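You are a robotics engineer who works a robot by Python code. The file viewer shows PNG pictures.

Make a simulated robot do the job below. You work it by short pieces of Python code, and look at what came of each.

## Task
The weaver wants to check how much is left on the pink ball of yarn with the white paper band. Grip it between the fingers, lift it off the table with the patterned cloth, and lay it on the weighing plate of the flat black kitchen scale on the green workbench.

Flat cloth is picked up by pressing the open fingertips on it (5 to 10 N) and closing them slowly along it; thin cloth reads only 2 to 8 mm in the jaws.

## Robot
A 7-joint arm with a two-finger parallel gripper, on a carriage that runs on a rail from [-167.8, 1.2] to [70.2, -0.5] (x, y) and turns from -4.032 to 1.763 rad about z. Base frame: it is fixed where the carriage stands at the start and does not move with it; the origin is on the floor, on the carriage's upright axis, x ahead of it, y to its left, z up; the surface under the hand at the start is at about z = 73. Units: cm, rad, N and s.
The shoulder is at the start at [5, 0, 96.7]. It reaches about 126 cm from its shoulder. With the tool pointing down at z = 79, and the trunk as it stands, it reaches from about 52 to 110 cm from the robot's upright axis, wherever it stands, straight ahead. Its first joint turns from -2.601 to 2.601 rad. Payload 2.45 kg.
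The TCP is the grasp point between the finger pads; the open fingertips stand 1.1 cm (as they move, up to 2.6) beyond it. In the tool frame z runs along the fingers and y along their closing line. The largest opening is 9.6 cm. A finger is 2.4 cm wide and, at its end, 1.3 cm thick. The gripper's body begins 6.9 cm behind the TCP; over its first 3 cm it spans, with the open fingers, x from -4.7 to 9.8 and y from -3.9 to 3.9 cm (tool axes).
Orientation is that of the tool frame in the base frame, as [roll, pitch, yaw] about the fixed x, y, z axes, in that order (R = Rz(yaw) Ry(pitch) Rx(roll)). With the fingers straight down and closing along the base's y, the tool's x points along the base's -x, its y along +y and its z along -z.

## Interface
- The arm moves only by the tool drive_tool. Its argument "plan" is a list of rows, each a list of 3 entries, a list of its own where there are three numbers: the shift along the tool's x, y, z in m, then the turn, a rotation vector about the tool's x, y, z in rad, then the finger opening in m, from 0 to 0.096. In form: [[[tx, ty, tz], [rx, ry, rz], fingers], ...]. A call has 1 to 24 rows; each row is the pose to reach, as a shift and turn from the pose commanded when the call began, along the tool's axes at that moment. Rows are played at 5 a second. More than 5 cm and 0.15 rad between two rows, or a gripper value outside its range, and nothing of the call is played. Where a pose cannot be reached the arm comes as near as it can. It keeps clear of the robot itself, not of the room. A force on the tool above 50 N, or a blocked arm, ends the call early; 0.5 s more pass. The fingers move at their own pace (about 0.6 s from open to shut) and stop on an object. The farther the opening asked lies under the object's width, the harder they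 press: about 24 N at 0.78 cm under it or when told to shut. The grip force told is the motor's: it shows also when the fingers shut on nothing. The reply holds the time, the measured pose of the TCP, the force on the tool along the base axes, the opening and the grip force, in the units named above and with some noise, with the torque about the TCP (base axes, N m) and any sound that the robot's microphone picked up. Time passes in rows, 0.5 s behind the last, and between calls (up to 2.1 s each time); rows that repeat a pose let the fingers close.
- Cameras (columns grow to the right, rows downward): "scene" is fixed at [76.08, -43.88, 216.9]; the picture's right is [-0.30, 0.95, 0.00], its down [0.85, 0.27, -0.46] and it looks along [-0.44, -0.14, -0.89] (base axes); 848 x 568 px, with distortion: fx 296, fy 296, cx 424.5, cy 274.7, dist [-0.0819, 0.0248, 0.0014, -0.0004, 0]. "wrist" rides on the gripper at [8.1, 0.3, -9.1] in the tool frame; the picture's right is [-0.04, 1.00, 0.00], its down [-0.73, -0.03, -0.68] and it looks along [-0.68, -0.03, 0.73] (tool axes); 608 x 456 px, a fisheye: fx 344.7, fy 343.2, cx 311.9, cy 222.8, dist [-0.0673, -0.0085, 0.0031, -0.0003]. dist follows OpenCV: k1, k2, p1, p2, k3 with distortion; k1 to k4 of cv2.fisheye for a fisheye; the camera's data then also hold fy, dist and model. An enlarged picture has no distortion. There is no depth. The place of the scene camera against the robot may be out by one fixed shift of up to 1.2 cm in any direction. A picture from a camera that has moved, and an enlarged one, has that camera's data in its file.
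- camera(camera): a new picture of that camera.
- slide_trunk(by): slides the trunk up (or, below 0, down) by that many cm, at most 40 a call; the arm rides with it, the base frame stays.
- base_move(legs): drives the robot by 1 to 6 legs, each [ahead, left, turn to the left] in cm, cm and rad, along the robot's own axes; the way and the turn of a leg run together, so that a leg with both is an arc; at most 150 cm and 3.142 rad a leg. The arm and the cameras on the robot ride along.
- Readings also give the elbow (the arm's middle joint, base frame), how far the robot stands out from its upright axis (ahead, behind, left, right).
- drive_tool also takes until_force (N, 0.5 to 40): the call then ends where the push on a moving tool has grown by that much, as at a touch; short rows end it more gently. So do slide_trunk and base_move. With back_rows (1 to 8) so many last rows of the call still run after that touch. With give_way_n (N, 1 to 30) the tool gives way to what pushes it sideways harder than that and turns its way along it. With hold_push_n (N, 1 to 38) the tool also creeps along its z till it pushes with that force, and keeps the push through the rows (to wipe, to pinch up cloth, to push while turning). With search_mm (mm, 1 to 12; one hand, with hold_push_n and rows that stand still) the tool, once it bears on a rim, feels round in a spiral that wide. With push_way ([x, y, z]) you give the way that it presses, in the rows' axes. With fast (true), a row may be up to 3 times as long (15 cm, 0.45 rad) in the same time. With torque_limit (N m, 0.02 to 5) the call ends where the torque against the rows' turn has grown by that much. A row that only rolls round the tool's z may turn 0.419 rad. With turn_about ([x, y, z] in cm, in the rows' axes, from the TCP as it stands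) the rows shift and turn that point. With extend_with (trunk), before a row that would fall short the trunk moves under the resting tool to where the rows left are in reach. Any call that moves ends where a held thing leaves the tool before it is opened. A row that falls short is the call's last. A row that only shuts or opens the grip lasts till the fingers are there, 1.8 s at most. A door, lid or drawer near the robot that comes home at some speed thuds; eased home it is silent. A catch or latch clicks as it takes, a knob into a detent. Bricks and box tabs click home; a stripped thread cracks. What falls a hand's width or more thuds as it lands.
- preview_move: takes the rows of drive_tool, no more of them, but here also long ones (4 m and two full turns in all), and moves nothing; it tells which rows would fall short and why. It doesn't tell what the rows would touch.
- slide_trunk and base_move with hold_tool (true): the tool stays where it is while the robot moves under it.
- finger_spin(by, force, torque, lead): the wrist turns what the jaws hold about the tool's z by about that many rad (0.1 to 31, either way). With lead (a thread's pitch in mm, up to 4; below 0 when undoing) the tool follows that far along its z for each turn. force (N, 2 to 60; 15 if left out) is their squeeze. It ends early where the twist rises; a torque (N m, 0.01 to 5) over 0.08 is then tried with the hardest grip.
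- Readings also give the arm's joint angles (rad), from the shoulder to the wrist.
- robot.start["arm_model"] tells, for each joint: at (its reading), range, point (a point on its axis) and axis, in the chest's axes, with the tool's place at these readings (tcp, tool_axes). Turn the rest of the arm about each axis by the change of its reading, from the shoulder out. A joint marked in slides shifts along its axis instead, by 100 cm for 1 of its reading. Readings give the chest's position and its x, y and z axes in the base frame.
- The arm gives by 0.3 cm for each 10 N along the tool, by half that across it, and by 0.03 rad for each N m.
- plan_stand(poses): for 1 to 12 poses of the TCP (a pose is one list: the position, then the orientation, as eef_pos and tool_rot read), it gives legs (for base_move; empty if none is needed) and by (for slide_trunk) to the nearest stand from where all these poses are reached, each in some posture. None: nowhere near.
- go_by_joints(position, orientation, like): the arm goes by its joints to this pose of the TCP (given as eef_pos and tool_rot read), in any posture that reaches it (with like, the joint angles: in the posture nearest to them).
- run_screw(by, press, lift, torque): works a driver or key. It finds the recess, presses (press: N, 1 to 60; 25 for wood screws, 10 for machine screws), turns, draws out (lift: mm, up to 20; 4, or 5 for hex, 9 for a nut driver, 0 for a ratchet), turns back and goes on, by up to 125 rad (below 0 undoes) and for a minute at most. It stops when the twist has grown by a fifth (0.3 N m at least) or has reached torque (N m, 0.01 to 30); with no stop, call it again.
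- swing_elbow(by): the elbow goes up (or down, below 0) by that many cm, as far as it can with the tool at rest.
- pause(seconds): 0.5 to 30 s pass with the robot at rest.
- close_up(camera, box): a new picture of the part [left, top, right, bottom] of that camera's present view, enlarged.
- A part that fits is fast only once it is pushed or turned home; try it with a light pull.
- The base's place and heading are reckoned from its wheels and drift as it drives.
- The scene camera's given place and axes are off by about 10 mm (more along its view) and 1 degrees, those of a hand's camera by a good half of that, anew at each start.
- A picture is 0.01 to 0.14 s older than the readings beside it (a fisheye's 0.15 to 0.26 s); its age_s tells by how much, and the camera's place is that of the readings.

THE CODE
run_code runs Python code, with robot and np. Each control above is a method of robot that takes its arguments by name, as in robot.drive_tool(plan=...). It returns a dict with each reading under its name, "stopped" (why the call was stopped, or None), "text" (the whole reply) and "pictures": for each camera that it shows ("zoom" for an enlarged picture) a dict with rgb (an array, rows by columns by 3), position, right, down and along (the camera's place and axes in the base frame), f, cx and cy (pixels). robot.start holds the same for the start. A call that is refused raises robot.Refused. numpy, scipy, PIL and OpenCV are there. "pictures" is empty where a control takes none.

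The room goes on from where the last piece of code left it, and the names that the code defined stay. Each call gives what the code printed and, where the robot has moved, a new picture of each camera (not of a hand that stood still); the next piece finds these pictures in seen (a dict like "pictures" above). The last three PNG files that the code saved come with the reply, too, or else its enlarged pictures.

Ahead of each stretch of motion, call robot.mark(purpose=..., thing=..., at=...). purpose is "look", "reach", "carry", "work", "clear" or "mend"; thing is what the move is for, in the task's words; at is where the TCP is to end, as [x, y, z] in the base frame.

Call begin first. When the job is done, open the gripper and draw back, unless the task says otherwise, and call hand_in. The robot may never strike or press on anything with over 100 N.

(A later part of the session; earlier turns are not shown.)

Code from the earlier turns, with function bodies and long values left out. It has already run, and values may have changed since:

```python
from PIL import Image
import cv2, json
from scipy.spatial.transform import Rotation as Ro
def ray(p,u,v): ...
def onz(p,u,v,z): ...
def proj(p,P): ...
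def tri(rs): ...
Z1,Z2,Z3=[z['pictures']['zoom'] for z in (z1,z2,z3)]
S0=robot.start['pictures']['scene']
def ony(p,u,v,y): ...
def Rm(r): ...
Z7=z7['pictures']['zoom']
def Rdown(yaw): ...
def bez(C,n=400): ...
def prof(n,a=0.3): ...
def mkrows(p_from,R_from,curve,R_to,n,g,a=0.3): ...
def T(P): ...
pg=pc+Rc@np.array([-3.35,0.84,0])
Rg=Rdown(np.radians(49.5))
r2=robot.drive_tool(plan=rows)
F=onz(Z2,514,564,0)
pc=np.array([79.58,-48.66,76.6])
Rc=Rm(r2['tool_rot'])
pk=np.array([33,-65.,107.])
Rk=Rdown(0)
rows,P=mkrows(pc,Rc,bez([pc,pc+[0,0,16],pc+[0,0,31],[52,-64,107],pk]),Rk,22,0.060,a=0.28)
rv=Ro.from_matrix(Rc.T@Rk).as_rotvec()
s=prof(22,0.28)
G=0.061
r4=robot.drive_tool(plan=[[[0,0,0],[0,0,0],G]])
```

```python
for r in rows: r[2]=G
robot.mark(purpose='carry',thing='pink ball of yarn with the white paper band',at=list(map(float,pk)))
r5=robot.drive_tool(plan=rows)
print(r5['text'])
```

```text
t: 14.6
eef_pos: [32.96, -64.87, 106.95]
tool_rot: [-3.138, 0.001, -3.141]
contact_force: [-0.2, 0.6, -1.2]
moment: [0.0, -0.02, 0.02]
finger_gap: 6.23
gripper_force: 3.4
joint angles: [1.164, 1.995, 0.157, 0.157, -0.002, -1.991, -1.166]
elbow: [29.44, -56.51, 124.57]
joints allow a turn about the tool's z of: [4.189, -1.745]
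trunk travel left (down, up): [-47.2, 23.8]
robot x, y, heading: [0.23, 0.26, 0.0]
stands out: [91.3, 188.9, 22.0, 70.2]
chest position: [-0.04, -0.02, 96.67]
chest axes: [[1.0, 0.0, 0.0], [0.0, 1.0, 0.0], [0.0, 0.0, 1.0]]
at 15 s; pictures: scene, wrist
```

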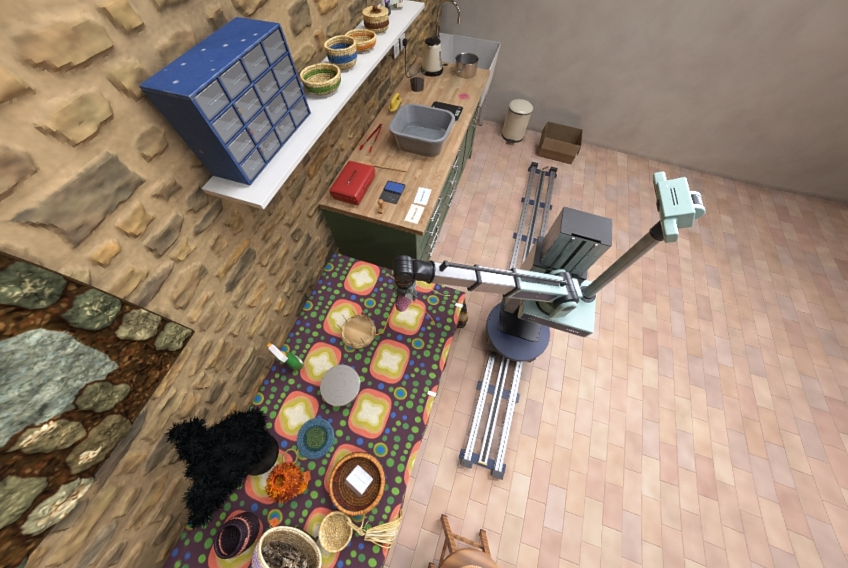

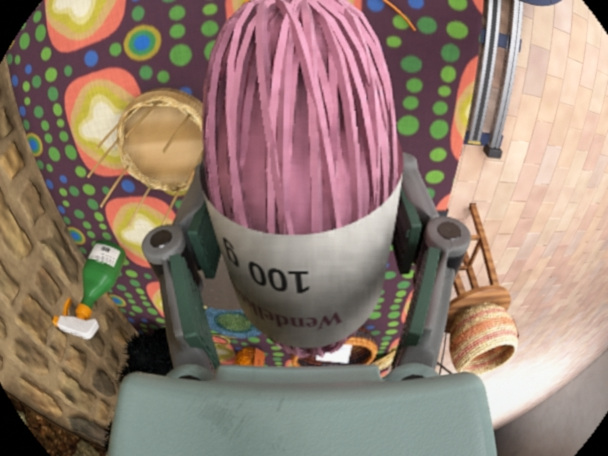

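```python
W2=seen['wrist']
robot.mark(purpose='carry',thing='pink ball of yarn with the white paper band',at=[-117.0,-63.8,107.0])
r6=robot.base_move(legs=[[-149.9,1.0,0]])
print(r6['text'])
```

```text
t: 21.8
eef_pos: [-114.86, -63.6, 107.05]
tool_rot: [-3.138, 0.0, -3.133]
contact_force: [-0.7, 0.8, -1.2]
moment: [-0.03, -0.04, 0.0]
finger_gap: 6.23
gripper_force: 3.3
joint angles: [1.164, 1.995, 0.157, 0.157, -0.002, -1.991, -1.166]
elbow: [-118.47, -55.07, 124.55]
trunk travel left (down, up): [-47.2, 23.8]
robot x, y, heading: [-148.0, 1.44, 0.009]
stands out: [239.6, 40.7, 22.0, 70.2]
chest position: [-148.24, 1.03, 96.78]
chest axes: [[1.0, 0.008, 0.0004], [-0.008, 1.0, -0.0004], [-0.0004, 0.0004, 1.0]]
at 22 s; pictures: scene, wrist
```

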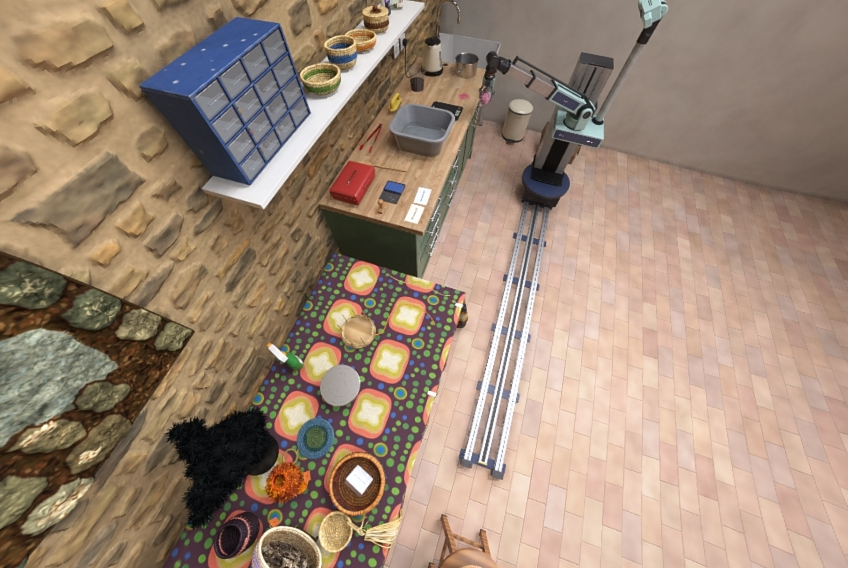

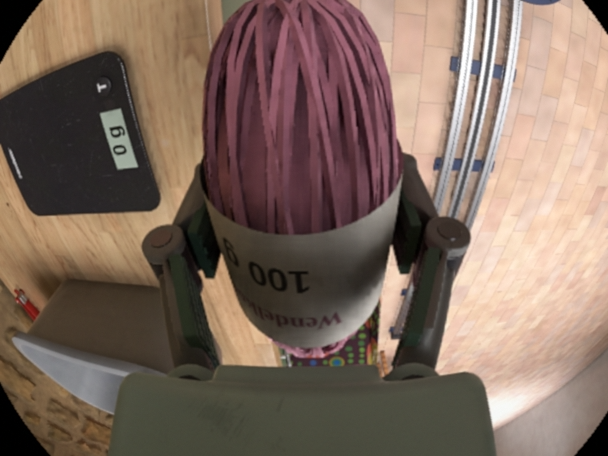

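```python
W3=seen['wrist'];print({a:b for a,b in W3.items() if a!='rgb'})
pairs={'T':((102,87),(576,268)),'d1':((100,113),(547,291)),'d2':((120,108),(584,299)),'d3':((137,167),(560,355)),'d4':((117,169),(523,346))}
for n,(a,b) in pairs.items():
    print(n,tri([ray(W3,*a),ray(Z7,*b)]),onz(W3,*a,92),onz(Z7,*b,92))
def ortho(p,z,x0,x1,y0,y1,s=12):
    xs=np.arange(x0,x1,1/s);ys=np.arange(y0,y1,1/s)
    Y,X=np.meshgrid(ys,xs)
    uv=proj(p,np.stack([X.ravel(),Y.ravel(),np.full(X.size,float(z))],1)).reshape(*X.shape,2).astype(np.float32)
    im=cv2.remap(np.ascontiguousarray(p['rgb']),uv[...,0],uv[...,1],cv2.INTER_CUBIC)
    for x in range(int(np.ceil(x0/5)*5),int(x1),5):
        cv2.line(im,(0,int((x-x0)*s)),(12,int((x-x0)*s)),(0,255,255),1);cv2.putText(im,str(x),(14,int((x-x0)*s)+4),0,0.4,(0,255,255),1)
        for y in range(int(np.ceil(y0/5)*5),int(y1),5): cv2.circle(im,(int((y-y0)*s),int((x-x0)*s)),1,(0,255,255),-1)
    for y in range(int(np.ceil(y0/5)*5),int(y1),5):
        cv2.putText(im,str(y),(int((y-y0)*s)-14,14),0,0.4,(0,255,255),1)
    return im
Image.fromarray(np.hstack([ortho(W3,92,-132,-90,-108,-64),ortho(Z7,92,-132,-90,-108,-64)])).save('ortho.png')
z8=robot.close_up(camera='scene',box=[420,45,530,135]);Z8=z8['pictures']['zoom'];Image.fromarray(Z8['rgb']).save('z8.png')
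zw=robot.close_up(camera='wrist',box=[0,40,190,230]);ZW3=zw['pictures']['zoom'];Image.fromarray(ZW3['rgb']).save('zw3.png')
pc=np.array(r6['eef_pos']);print('tcp in z8',proj(Z8,[pc,pc+[0,0,21.7]]))
```

```text
{'position': array([-122.94,  -63.36,  115.94]), 'right': array([ 0.031,  1.   , -0.006]), 'down': array([ 0.734, -0.018,  0.679]), 'along': array([ 0.679, -0.025, -0.734]), 'f': 344.7, 'cx': 311.9, 'cy': 222.8, 'fy': 343.2, 'dist': array([-0.067, -0.009,  0.003, -0.   ]), 'model': 'fisheye', 'age_s': 0.202}
T (array([-117.149,  -79.51 ,   93.503]), [np.float64(0.5314535096682581), np.float64(0.5314535096682654)]) [-116.798  -81.284   92.   ] [-118.927  -79.425   92.   ]
d1 (array([-114.802,  -80.767,   93.155]), [np.float64(0.5022361045355632), np.float64(0.502236104535546)]) [-114.395  -82.306   92.   ] [-116.041  -80.621   92.   ]
d2 (array([-114.825,  -78.431,   93.12 ]), [np.float64(0.6112519963700224), np.float64(0.6112519963700253)]) [-114.428  -79.937   92.   ] [-115.952  -78.141   92.   ]
d3 (array([-108.967,  -78.556,   93.059]), [np.float64(0.6531843830031293), np.float64(0.6531843830031294)]) [-108.232  -80.077   92.   ] [-109.955  -78.201   92.   ]
d4 (array([-109.026,  -80.903,   93.121]), [np.float64(0.5701704073285861), np.float64(0.570170407328608)]) [-108.264  -82.512   92.   ] [-110.13   -80.675   92.   ]
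tcp in z8 [[469.853 321.524]
 [510.693  95.349]]
at 22 s; pictures: ortho.png, z8.png, zw3.png
```

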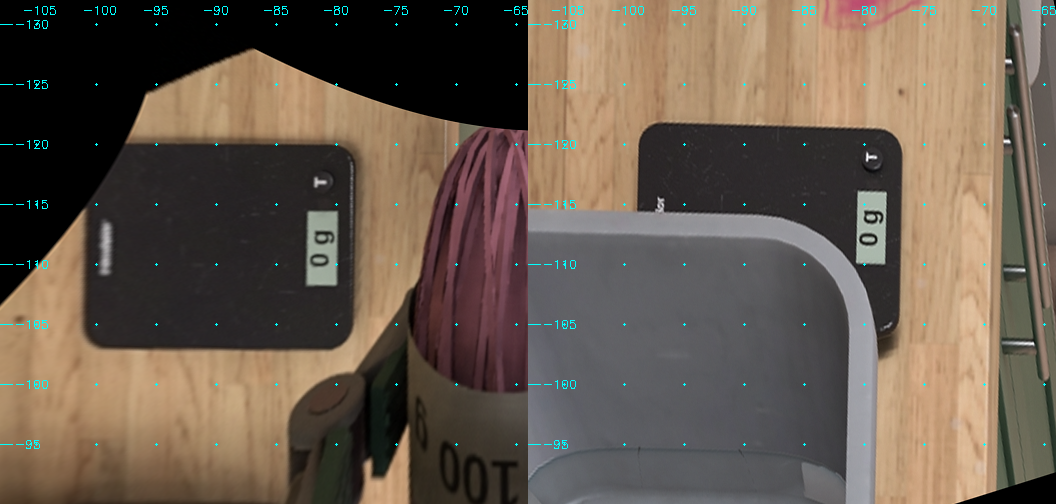

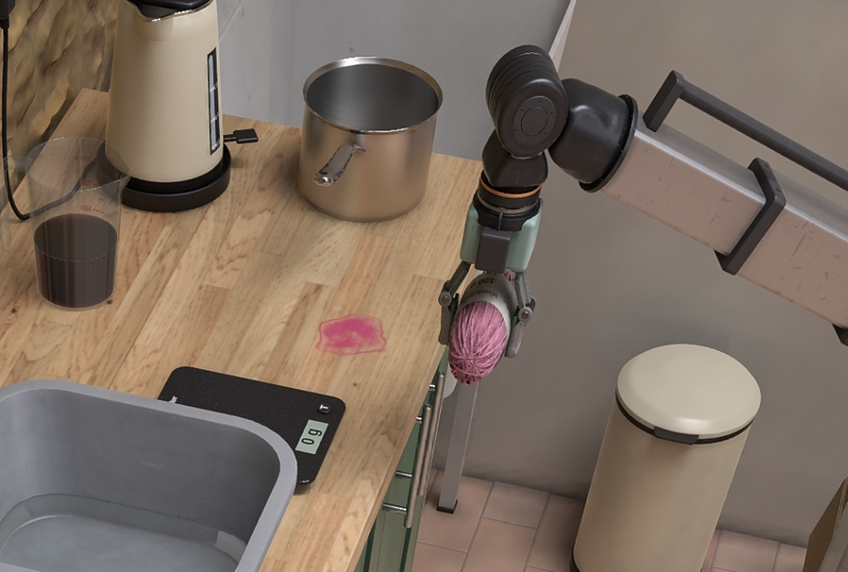

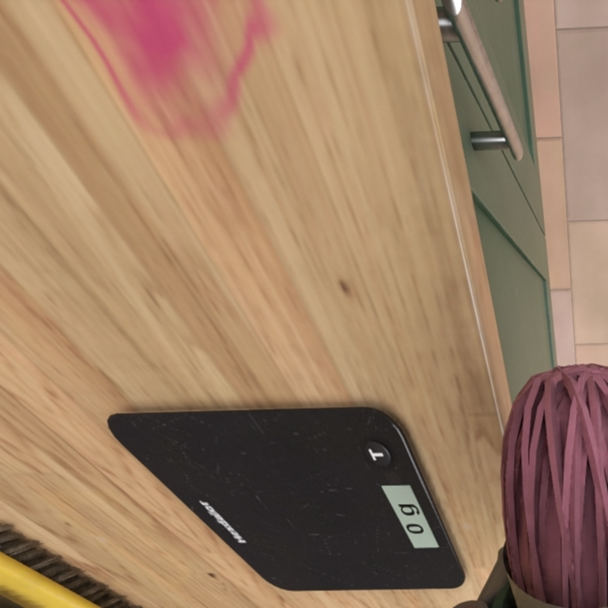

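```python
o,d=ray(Z8,481,330);Q=o+d*np.dot(pc-o,d);off=pc-Q;print('scene offset',off)
zs=[]
for n,(a,b) in pairs.items():
    o,d=ray(Z7,*b);t=tri([ray(W3,*a),(o+off,d)]);print(n,t);zs.append(t[0][2])
zs=np.mean(zs[1:])
Rc=Rm(r6['tool_rot'])
pp=np.array([-111.4,-90.8,99.3]);Rp=Rdown(0.0)
rows,P=mkrows(pc,Rc,bez([pc,[-113.5,-76,107],[pp[0],pp[1],107],pp]),Rp,14,G,a=0.3)
pv=robot.preview_move(plan=rows)['text'];print(pv)
if 91<zs<93.3 and pv.startswith('every row'):
    robot.mark(purpose='carry',thing='pink ball of yarn, onto the weighing plate of the kitchen scale',at=[-111.4,-90.8,96.0])
    r7=robot.drive_tool(plan=rows);print(r7['text'])
```

```text
scene offset [-0.191 -1.377  0.559]
T (array([-117.23 ,  -80.304,   93.633]), [np.float64(0.19868410223779595), np.float64(0.1986841022377539)])
d1 (array([-114.86 ,  -81.563,   93.294]), [np.float64(0.22610751751289185), np.float64(0.22610751751293243)])
d2 (array([-114.889,  -79.192,   93.294]), [np.float64(0.12663441523740104), np.float64(0.12663441523738084)])
d3 (array([-109.002,  -79.294,   93.273]), [np.float64(0.0883715204298971), np.float64(0.08837152042990536)])
d4 (array([-109.043,  -81.671,   93.306]), [np.float64(0.1635511878298042), np.float64(0.16355118782979258)])
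every row is in reach
t: 25.0
eef_pos: [-111.45, -90.99, 99.24]
tool_rot: [-3.139, -0.003, -3.14]
contact_force: [0.7, 0.1, -1.2]
moment: [0.03, -0.03, -0.01]
finger_gap: 6.23
gripper_force: 3.9
joint angles: [1.246, 1.815, 0.272, 0.272, -0.002, -1.813, -1.237]
elbow: [-114.47, -81.56, 118.69]
joints allow a turn about the tool's z of: [4.189, -1.745]
trunk travel left (down, up): [-47.2, 23.8]
robot x, y, heading: [-147.96, 1.43, 0.009]
stands out: [239.6, 40.8, 22.0, 97.5]
chest position: [-148.16, 1.01, 96.69]
chest axes: [[1.0, 0.0079, 0.0], [-0.0079, 1.0, 0.0001], [0.0, -0.0001, 1.0]]
at 25 s; pictures: scene, wrist
```

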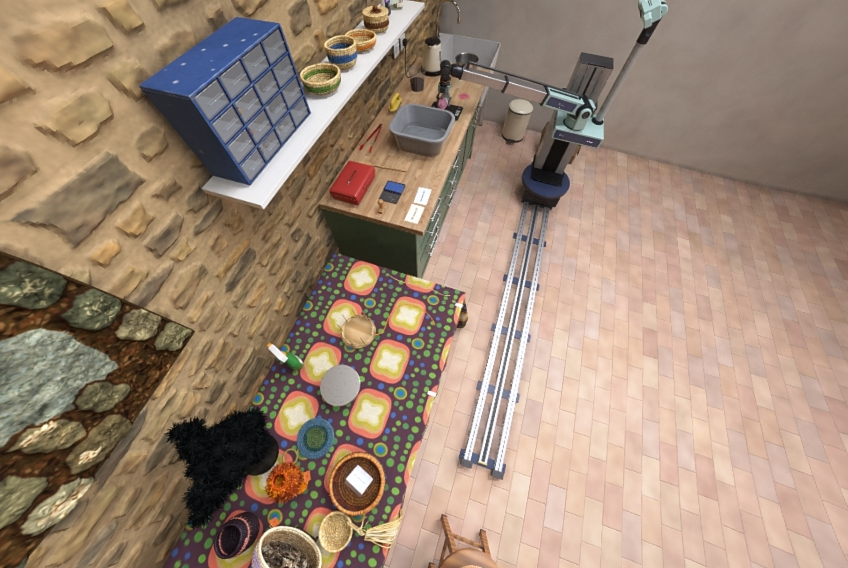

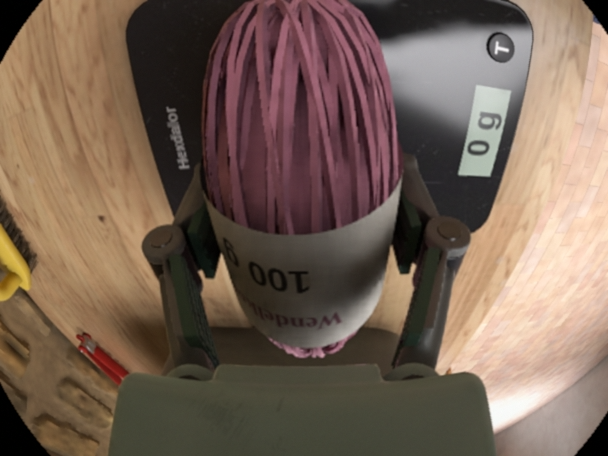

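```python
W4=seen['wrist']
w4={'T':(501,48),'d1':(476,85),'d2':(511,90),'d3':(491,177),'d4':(457,175)}
zz=[]
for n in w4:
    t=tri([ray(W3,*pairs[n][0]),ray(W4,*w4[n])]);print(n,t);zz.append(t[0][2])
zp=np.mean(zz[1:]);print(zp,'logo',onz(W4,177,139,zp),'left edge',onz(W4,145,125,zp),'right edge',onz(W4,516,133,zp))
print(W4['position']-Rm(r7['tool_rot'])@np.array([8.1,0.3,-9.1]))
Image.fromarray(ortho(W4,zp,-126,-96,-108,-72,18)).save('ortho2.png')
```

```text
T (array([-116.826,  -81.076,   92.284]), [np.float64(0.04376089070870856), np.float64(0.04376089070871656)])
d1 (array([-114.37 ,  -82.242,   92.098]), [np.float64(0.05653796878869523), np.float64(0.056537968788681295)])
d2 (array([-114.405,  -79.872,   92.111]), [np.float64(0.058833408850013015), np.float64(0.05883340885003174)])
d3 (array([-108.378,  -79.897,   92.268]), [np.float64(0.01583513094765453), np.float64(0.015835130947660755)])
d4 (array([-108.382,  -82.366,   92.178]), [np.float64(0.007536148789474695), np.float64(0.007536148789477022)])
92.16358193553452 logo [-111.454  -98.553   92.164] left edge [-112.643 -100.354   92.164] right edge [-111.616  -78.822   92.164]
[-111.497  -90.981   99.107]
at 25 s; pictures: ortho2.png
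```

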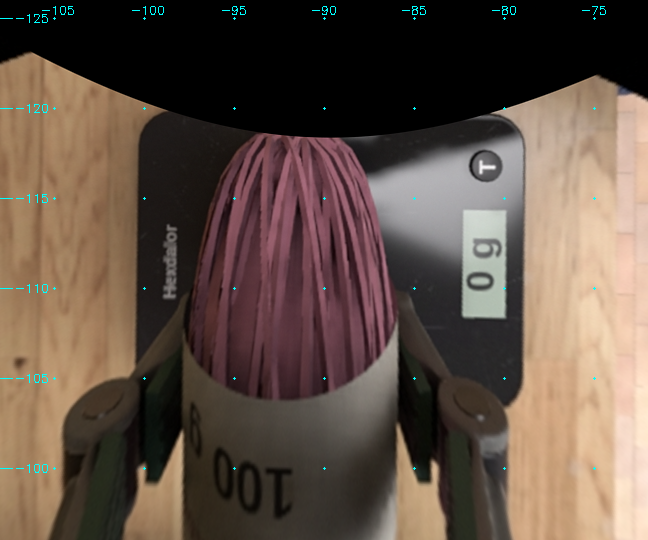

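```python
dz=np.cumsum([0.4,0.5,0.5,0.45,0.35,0.3,0.25,0.2,0.2,0.2,0.15])
r8=robot.drive_tool(plan=[[[0,0,float(d)/100],[0,0,0],G] for d in dz],until_force=2.0)
print(r8['text'])
```

```text
t: 27.2
eef_pos: [-111.29, -90.87, 96.73]
tool_rot: [-3.139, -0.002, -3.14]
contact_force: [0.6, 1.1, 0.4]
moment: [0.01, -0.02, -0.01]
finger_gap: 6.23
gripper_force: 4.2
joint angles: [1.244, 1.791, 0.269, 0.269, -0.002, -1.789, -1.236]
elbow: [-114.38, -81.8, 115.88]
joints allow a turn about the tool's z of: [4.189, -1.745]
trunk travel left (down, up): [-47.2, 23.8]
robot x, y, heading: [-147.96, 1.43, 0.009]
stands out: [239.6, 40.8, 22.0, 97.4]
chest position: [-148.17, 1.02, 96.68]
chest axes: [[1.0, 0.0079, 0.0], [-0.0079, 1.0, 0.0], [0.0, 0.0, 1.0]]
stopped in row 8: the force on the tool changed by as much as was asked; the commanded pose now lies on the row's line, as far along as the tool got
at 27 s; pictures: scene, wrist
```

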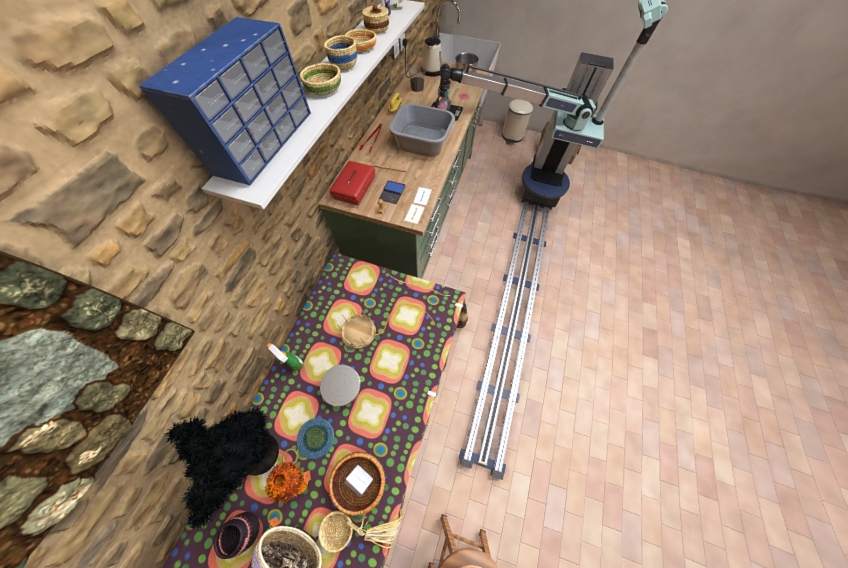

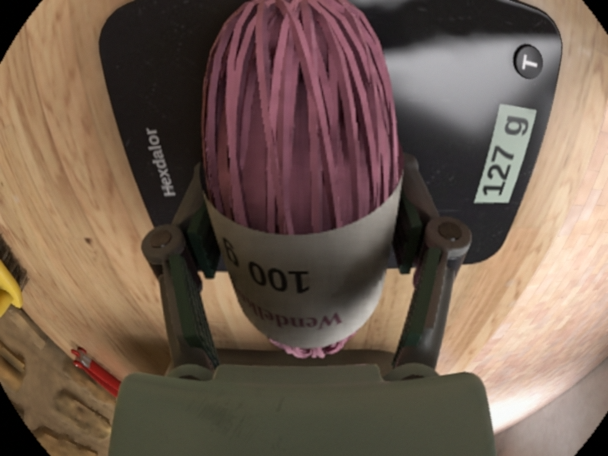

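```python
robot.mark(purpose='clear',thing='pink ball of yarn on the kitchen scale',at=[-111.3,-90.9,96.3])
r9=robot.drive_tool(plan=[[[0,0,0.0015],[0,0,0],0.068],[[0,0,0.003],[0,0,0],0.075],[[0,0,0.0045],[0,0,0],0.083],[[0,0,0.0045],[0,0,0],0.096]])
print(r9['text'])
```

```text
t: 28.2
eef_pos: [-111.4, -90.97, 96.42]
tool_rot: [-3.139, -0.002, -3.14]
contact_force: [0.4, -0.1, 0.0]
moment: [-0.02, 0.01, -0.01]
finger_gap: 9.57
gripper_force: 0.1
joint angles: [1.246, 1.787, 0.269, 0.269, -0.002, -1.785, -1.237]
elbow: [-114.63, -81.44, 115.98]
joints allow a turn about the tool's z of: [4.189, -1.745]
trunk travel left (down, up): [-47.2, 23.8]
robot x, y, heading: [-147.96, 1.43, 0.009]
stands out: [239.6, 40.8, 22.0, 99.2]
chest position: [-148.17, 1.02, 96.69]
chest axes: [[1.0, 0.0079, 0.0], [-0.0079, 1.0, 0.0], [0.0, 0.0, 1.0]]
at 28 s; pictures: scene, wrist
```

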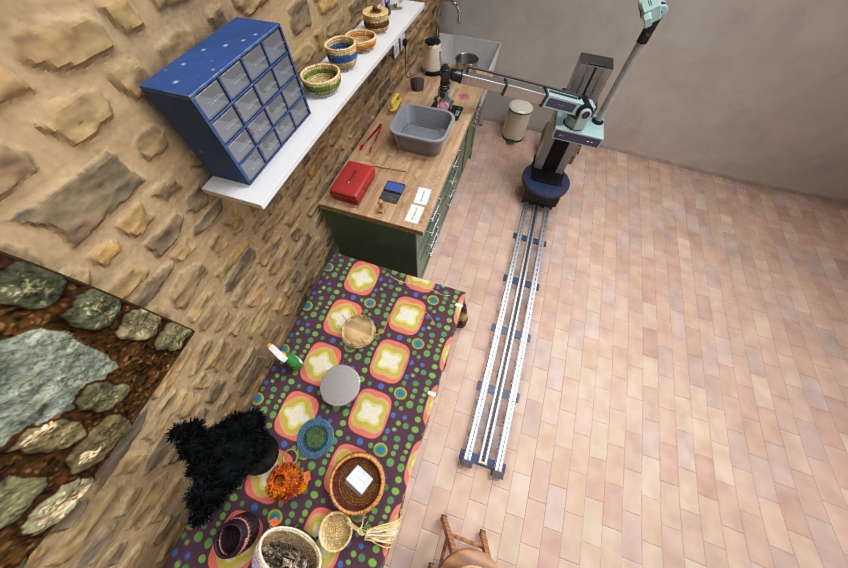

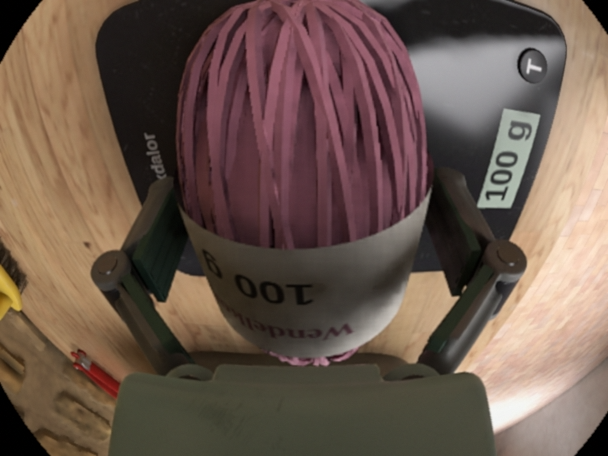

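```python
pc=np.array(r9['eef_pos']);Rc=Rm(r9['tool_rot'])
pe=pc+[-3,2,17.5]
rows,P=mkrows(pc,Rc,bez([pc,pc+[0,0,8],pc+[0,0,11],pc+[0,0,14],pe]),Rc,10,0.096,a=0.35)
robot.mark(purpose='clear',thing='pink ball of yarn on the kitchen scale',at=list(map(float,pe)))
r10=robot.drive_tool(plan=rows);print(r10['text'])
z9=robot.close_up(camera='scene',box=[380,50,520,160])
```

```text
t: 30.8
eef_pos: [-114.25, -88.96, 113.75]
tool_rot: [-3.139, -0.002, -3.14]
contact_force: [0.7, -0.4, -0.1]
moment: [0.0, 0.01, 0.0]
finger_gap: 9.57
gripper_force: 0.0
joint angles: [1.267, 1.96, 0.281, 0.281, 0.0, -1.958, -1.26]
elbow: [-117.05, -80.03, 131.56]
joints allow a turn about the tool's z of: [4.189, -1.745]
trunk travel left (down, up): [-47.2, 23.8]
robot x, y, heading: [-147.96, 1.43, 0.009]
stands out: [239.6, 40.8, 22.0, 97.2]
chest position: [-148.17, 1.01, 96.69]
chest axes: [[1.0, 0.0079, 0.0], [-0.0079, 1.0, 0.0], [0.0, 0.0, 1.0]]
at 31 s; pictures: scene, wrist, 037_zoom.png
```

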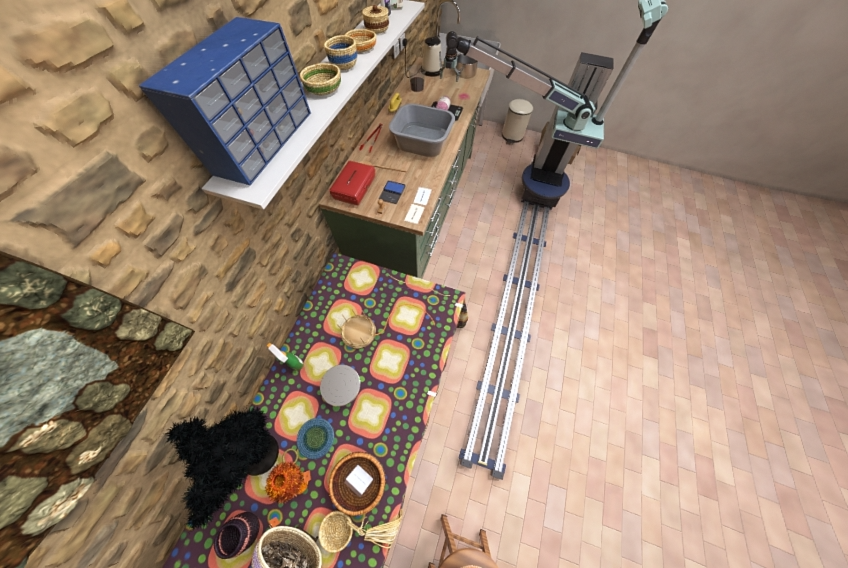

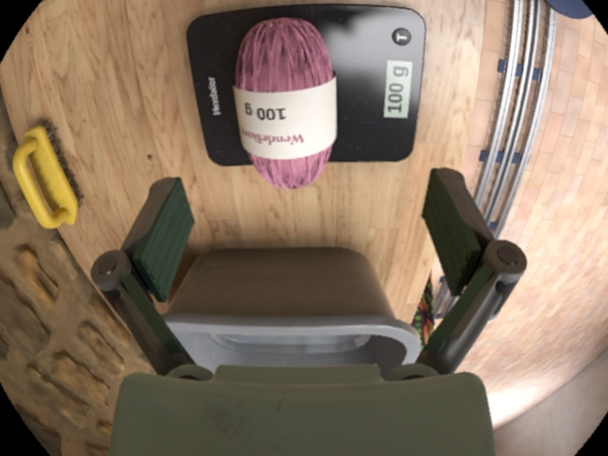

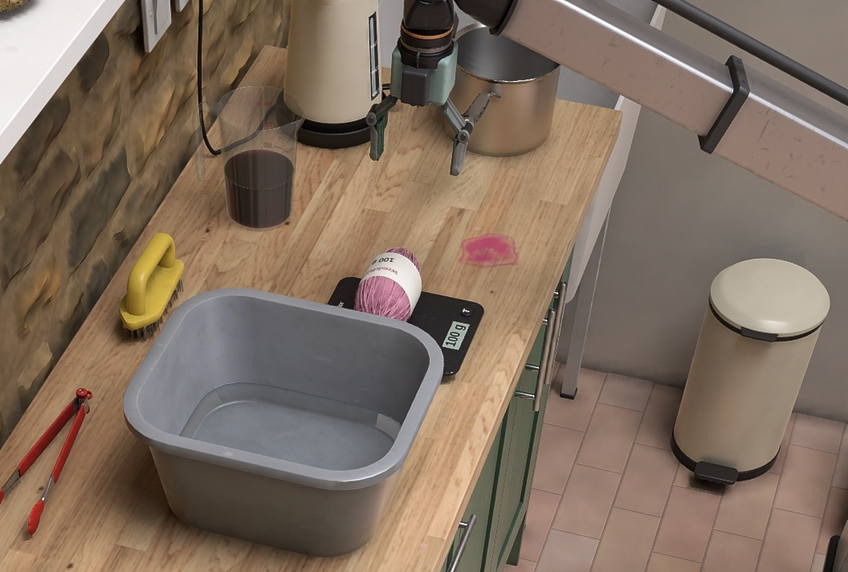

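Request:
hand_in()

```text
Handed in.
```

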